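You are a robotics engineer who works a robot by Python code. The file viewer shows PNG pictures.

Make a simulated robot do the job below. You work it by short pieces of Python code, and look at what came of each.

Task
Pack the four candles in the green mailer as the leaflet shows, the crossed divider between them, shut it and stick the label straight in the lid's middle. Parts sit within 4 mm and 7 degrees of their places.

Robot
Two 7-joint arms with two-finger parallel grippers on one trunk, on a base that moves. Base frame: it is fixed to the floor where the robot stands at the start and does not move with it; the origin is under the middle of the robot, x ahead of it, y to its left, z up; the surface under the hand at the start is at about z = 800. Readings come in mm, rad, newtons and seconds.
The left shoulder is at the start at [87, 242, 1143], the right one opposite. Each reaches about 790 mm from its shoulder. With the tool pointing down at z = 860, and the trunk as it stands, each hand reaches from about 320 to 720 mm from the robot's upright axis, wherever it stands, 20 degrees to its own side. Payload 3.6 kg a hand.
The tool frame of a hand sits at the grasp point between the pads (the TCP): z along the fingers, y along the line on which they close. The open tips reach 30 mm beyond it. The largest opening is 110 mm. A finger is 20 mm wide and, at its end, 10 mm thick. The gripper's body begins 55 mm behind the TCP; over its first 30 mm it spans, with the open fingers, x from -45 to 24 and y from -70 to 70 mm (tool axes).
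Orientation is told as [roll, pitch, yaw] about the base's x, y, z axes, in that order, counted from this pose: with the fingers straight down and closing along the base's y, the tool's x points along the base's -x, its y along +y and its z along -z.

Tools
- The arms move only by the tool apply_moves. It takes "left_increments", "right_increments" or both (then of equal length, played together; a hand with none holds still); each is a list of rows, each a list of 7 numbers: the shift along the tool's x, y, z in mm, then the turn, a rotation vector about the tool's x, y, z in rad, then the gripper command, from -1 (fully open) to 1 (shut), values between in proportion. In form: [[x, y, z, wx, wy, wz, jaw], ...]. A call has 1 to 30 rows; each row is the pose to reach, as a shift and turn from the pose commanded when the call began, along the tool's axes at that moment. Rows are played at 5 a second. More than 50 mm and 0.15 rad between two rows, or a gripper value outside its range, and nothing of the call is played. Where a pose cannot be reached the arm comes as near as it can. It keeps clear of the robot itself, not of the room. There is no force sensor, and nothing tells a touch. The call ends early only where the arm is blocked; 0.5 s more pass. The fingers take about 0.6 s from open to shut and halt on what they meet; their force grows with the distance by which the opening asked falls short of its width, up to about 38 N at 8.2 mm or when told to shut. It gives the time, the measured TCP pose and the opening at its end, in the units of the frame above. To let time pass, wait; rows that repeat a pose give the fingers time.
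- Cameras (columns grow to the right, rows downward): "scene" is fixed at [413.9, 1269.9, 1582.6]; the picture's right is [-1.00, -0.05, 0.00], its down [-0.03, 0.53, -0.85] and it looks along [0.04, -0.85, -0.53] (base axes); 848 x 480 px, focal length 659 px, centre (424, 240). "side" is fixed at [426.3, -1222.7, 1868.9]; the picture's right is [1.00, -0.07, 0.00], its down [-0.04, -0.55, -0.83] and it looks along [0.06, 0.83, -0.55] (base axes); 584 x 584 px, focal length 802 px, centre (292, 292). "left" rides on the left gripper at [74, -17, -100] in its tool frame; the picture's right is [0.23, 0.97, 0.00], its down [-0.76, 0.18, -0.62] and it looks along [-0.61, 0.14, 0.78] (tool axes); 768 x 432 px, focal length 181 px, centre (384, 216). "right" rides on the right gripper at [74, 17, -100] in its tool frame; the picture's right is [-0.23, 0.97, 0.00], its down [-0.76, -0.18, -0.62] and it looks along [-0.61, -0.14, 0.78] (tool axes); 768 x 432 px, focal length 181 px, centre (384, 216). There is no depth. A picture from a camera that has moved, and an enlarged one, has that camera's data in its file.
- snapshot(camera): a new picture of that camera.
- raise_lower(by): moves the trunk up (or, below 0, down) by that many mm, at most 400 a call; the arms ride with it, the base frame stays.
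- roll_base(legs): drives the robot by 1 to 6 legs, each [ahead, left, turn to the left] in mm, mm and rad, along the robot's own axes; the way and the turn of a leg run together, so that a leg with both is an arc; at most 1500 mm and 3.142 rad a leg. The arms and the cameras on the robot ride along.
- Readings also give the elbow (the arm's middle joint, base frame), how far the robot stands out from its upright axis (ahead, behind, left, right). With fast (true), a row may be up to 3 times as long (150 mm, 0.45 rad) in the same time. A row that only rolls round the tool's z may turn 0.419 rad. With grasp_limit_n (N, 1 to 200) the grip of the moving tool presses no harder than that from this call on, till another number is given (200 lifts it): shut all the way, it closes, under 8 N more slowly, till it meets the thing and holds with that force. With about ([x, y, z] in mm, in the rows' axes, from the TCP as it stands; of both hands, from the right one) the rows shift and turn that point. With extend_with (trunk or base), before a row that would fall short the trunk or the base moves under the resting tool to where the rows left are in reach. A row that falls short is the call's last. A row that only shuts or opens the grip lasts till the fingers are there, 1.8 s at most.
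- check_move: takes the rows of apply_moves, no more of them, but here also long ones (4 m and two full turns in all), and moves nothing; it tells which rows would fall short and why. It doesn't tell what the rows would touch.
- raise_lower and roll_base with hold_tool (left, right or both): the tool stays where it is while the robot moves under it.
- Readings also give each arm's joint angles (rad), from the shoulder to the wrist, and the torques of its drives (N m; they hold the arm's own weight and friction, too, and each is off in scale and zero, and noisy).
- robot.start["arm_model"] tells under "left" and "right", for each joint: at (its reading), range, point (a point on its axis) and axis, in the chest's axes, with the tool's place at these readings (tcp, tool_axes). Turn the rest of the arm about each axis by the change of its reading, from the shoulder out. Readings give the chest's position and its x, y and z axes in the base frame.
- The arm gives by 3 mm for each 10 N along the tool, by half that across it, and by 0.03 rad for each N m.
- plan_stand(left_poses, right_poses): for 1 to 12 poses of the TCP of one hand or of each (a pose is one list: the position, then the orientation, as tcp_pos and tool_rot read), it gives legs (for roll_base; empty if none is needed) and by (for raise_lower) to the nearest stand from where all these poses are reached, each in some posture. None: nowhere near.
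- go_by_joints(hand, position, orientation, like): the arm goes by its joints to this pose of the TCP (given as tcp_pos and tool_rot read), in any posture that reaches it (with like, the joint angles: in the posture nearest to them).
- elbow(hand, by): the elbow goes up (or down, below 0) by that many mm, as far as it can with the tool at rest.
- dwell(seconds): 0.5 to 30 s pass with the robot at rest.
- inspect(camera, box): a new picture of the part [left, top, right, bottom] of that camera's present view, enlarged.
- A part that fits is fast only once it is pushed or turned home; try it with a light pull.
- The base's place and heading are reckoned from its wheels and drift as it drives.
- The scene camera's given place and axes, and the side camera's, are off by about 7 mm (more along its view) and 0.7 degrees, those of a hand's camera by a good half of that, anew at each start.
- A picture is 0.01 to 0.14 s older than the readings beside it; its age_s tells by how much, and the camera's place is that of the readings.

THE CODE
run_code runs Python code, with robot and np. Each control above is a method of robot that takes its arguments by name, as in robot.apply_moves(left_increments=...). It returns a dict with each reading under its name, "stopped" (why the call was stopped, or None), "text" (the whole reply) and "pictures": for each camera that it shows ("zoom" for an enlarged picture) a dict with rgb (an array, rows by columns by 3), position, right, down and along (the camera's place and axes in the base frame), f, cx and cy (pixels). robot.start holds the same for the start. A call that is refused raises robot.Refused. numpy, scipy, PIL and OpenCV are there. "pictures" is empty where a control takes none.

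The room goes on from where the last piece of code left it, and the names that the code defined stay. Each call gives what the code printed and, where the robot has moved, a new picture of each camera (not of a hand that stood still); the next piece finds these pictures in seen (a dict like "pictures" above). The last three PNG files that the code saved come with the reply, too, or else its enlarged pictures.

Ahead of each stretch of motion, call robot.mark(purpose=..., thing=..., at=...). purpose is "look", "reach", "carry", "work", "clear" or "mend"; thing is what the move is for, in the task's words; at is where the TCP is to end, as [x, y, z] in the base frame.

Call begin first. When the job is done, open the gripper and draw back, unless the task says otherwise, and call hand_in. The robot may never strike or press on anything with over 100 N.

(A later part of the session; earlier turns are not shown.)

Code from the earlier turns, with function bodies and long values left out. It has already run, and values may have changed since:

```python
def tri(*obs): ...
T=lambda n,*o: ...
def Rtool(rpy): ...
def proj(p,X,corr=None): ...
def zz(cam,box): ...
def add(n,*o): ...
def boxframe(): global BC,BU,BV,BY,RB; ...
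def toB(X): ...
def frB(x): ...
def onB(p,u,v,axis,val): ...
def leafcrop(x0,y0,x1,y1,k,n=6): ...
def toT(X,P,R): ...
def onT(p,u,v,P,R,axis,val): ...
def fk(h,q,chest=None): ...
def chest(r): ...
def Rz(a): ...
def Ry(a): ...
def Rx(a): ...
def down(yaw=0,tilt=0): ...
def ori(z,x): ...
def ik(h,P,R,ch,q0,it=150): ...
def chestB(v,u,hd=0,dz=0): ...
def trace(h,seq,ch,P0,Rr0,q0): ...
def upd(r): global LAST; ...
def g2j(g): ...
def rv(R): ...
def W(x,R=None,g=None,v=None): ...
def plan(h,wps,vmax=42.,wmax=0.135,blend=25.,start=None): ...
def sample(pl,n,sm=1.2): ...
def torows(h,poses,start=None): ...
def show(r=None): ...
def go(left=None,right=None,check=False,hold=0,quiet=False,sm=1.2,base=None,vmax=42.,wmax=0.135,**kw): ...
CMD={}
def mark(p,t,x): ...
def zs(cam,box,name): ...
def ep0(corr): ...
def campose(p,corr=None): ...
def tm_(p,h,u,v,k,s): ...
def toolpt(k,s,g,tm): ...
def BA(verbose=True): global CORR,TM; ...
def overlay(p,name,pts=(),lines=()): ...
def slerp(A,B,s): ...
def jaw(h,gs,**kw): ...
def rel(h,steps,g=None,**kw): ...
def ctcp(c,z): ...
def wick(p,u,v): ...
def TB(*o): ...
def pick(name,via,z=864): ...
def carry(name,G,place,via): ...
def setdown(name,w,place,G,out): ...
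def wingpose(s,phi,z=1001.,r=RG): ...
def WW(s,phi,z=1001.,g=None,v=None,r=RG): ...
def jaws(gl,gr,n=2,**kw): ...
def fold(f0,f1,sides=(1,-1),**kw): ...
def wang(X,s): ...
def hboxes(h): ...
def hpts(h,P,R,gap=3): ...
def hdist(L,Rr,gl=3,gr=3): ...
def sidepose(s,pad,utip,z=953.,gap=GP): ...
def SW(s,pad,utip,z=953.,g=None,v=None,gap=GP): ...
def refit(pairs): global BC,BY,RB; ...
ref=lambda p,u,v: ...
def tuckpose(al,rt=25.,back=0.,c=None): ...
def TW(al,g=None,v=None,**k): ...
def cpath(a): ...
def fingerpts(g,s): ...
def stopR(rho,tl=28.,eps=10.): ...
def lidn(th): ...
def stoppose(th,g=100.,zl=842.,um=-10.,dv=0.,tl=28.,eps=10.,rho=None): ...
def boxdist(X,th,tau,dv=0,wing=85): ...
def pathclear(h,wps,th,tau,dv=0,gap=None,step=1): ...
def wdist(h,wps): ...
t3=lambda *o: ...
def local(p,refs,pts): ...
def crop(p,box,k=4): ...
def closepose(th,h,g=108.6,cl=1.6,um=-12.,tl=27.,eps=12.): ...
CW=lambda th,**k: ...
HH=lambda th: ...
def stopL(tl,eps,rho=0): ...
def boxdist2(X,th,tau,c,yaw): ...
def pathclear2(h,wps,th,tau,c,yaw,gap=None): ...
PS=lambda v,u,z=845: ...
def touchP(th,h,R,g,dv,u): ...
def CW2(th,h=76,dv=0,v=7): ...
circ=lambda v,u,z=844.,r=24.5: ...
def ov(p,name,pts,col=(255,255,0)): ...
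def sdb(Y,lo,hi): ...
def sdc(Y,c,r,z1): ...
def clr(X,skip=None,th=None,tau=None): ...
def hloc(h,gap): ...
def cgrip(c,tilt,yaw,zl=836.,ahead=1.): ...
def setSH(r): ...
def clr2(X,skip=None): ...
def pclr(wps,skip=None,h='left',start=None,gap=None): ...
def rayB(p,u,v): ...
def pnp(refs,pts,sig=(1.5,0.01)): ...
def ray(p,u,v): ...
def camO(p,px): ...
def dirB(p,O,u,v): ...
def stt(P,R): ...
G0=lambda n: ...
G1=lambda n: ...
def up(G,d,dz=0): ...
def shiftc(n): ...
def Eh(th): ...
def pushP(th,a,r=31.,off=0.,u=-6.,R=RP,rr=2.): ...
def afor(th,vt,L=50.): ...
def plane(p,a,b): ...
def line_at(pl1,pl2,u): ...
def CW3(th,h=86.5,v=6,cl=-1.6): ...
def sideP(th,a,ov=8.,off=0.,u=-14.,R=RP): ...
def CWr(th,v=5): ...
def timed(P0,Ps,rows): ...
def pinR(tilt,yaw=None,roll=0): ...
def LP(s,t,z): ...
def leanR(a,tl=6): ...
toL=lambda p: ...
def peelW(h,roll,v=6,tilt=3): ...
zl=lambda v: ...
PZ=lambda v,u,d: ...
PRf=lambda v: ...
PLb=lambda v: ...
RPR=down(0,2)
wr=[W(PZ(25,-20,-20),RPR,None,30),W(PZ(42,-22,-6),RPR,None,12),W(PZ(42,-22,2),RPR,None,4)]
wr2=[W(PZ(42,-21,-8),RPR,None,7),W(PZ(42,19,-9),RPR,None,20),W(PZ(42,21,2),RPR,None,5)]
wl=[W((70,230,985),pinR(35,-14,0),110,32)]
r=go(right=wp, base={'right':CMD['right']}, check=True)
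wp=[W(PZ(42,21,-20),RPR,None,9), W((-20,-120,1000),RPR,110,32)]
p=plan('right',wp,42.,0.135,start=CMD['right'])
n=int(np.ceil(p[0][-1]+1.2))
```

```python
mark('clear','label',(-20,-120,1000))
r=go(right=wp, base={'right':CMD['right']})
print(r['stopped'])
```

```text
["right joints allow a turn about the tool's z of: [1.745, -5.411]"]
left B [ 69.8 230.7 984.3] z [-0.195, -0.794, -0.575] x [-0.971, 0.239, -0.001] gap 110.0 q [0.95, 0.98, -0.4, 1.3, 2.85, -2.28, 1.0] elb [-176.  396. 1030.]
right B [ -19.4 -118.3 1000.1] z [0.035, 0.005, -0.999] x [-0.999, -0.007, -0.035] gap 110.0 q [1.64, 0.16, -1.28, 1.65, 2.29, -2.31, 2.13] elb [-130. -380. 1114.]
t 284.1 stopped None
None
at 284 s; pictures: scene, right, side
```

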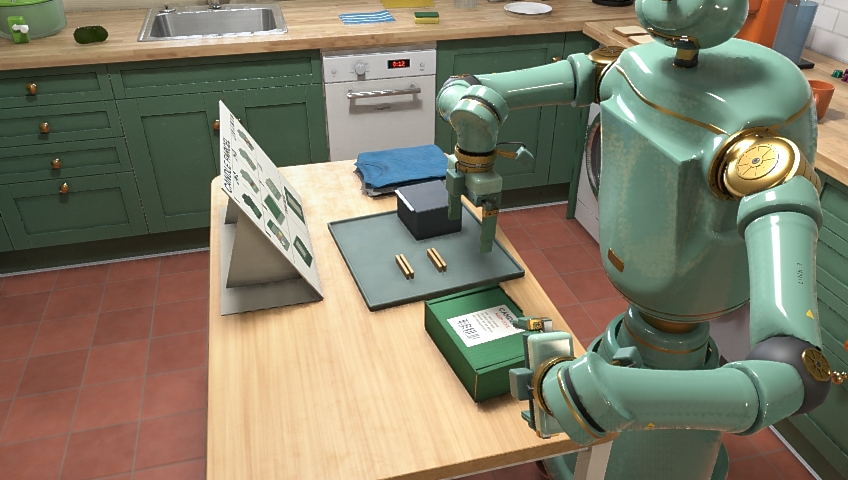

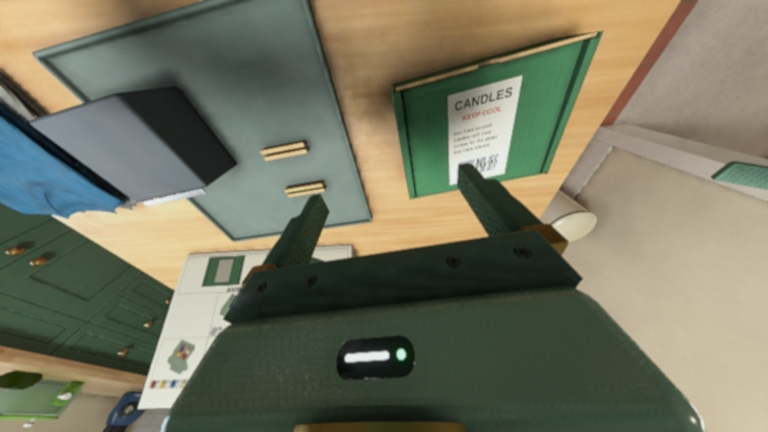

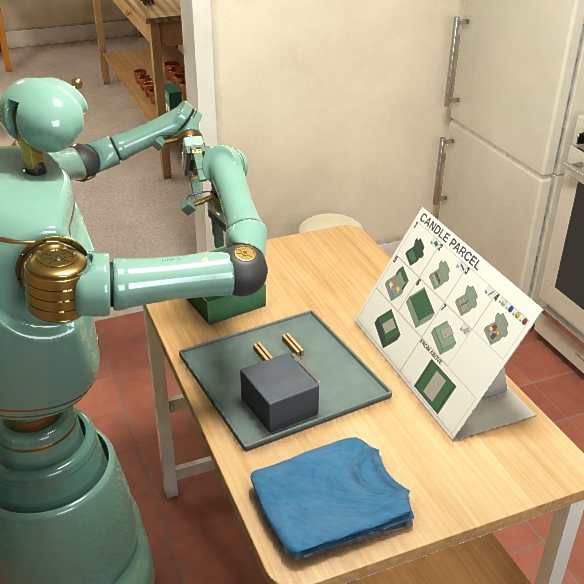

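```python
zs('scene',[415,275,575,405],'a.png')
zs('right',[370,10,630,215],'b.png')
zs('side',[350,200,550,440],'c.png')
```

```text
at 284 s; pictures: a.png, b.png, c.png
```

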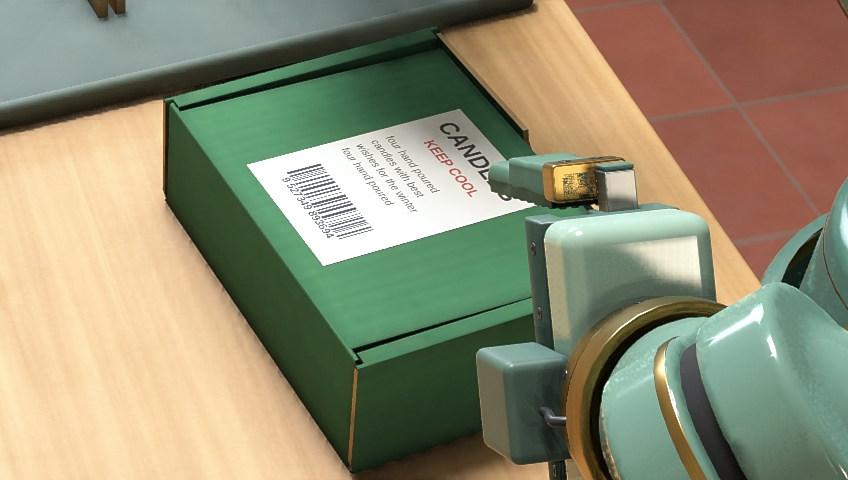

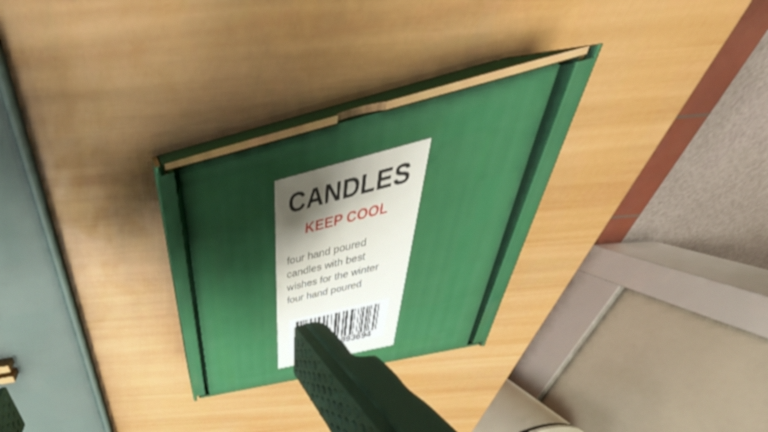

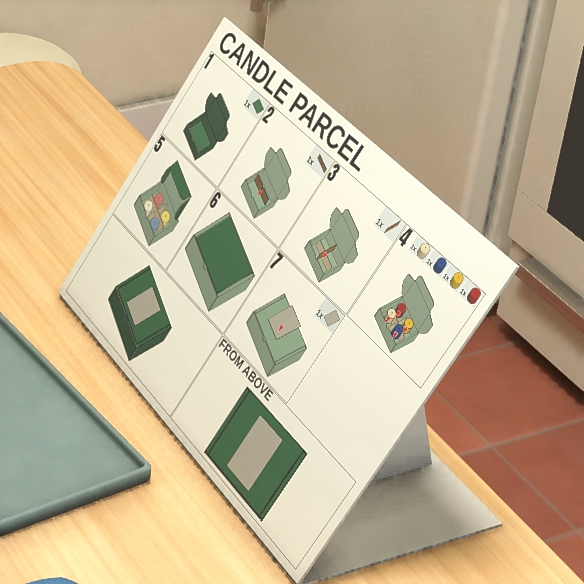

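Request:
hand_in()

```text
Handed in.
```

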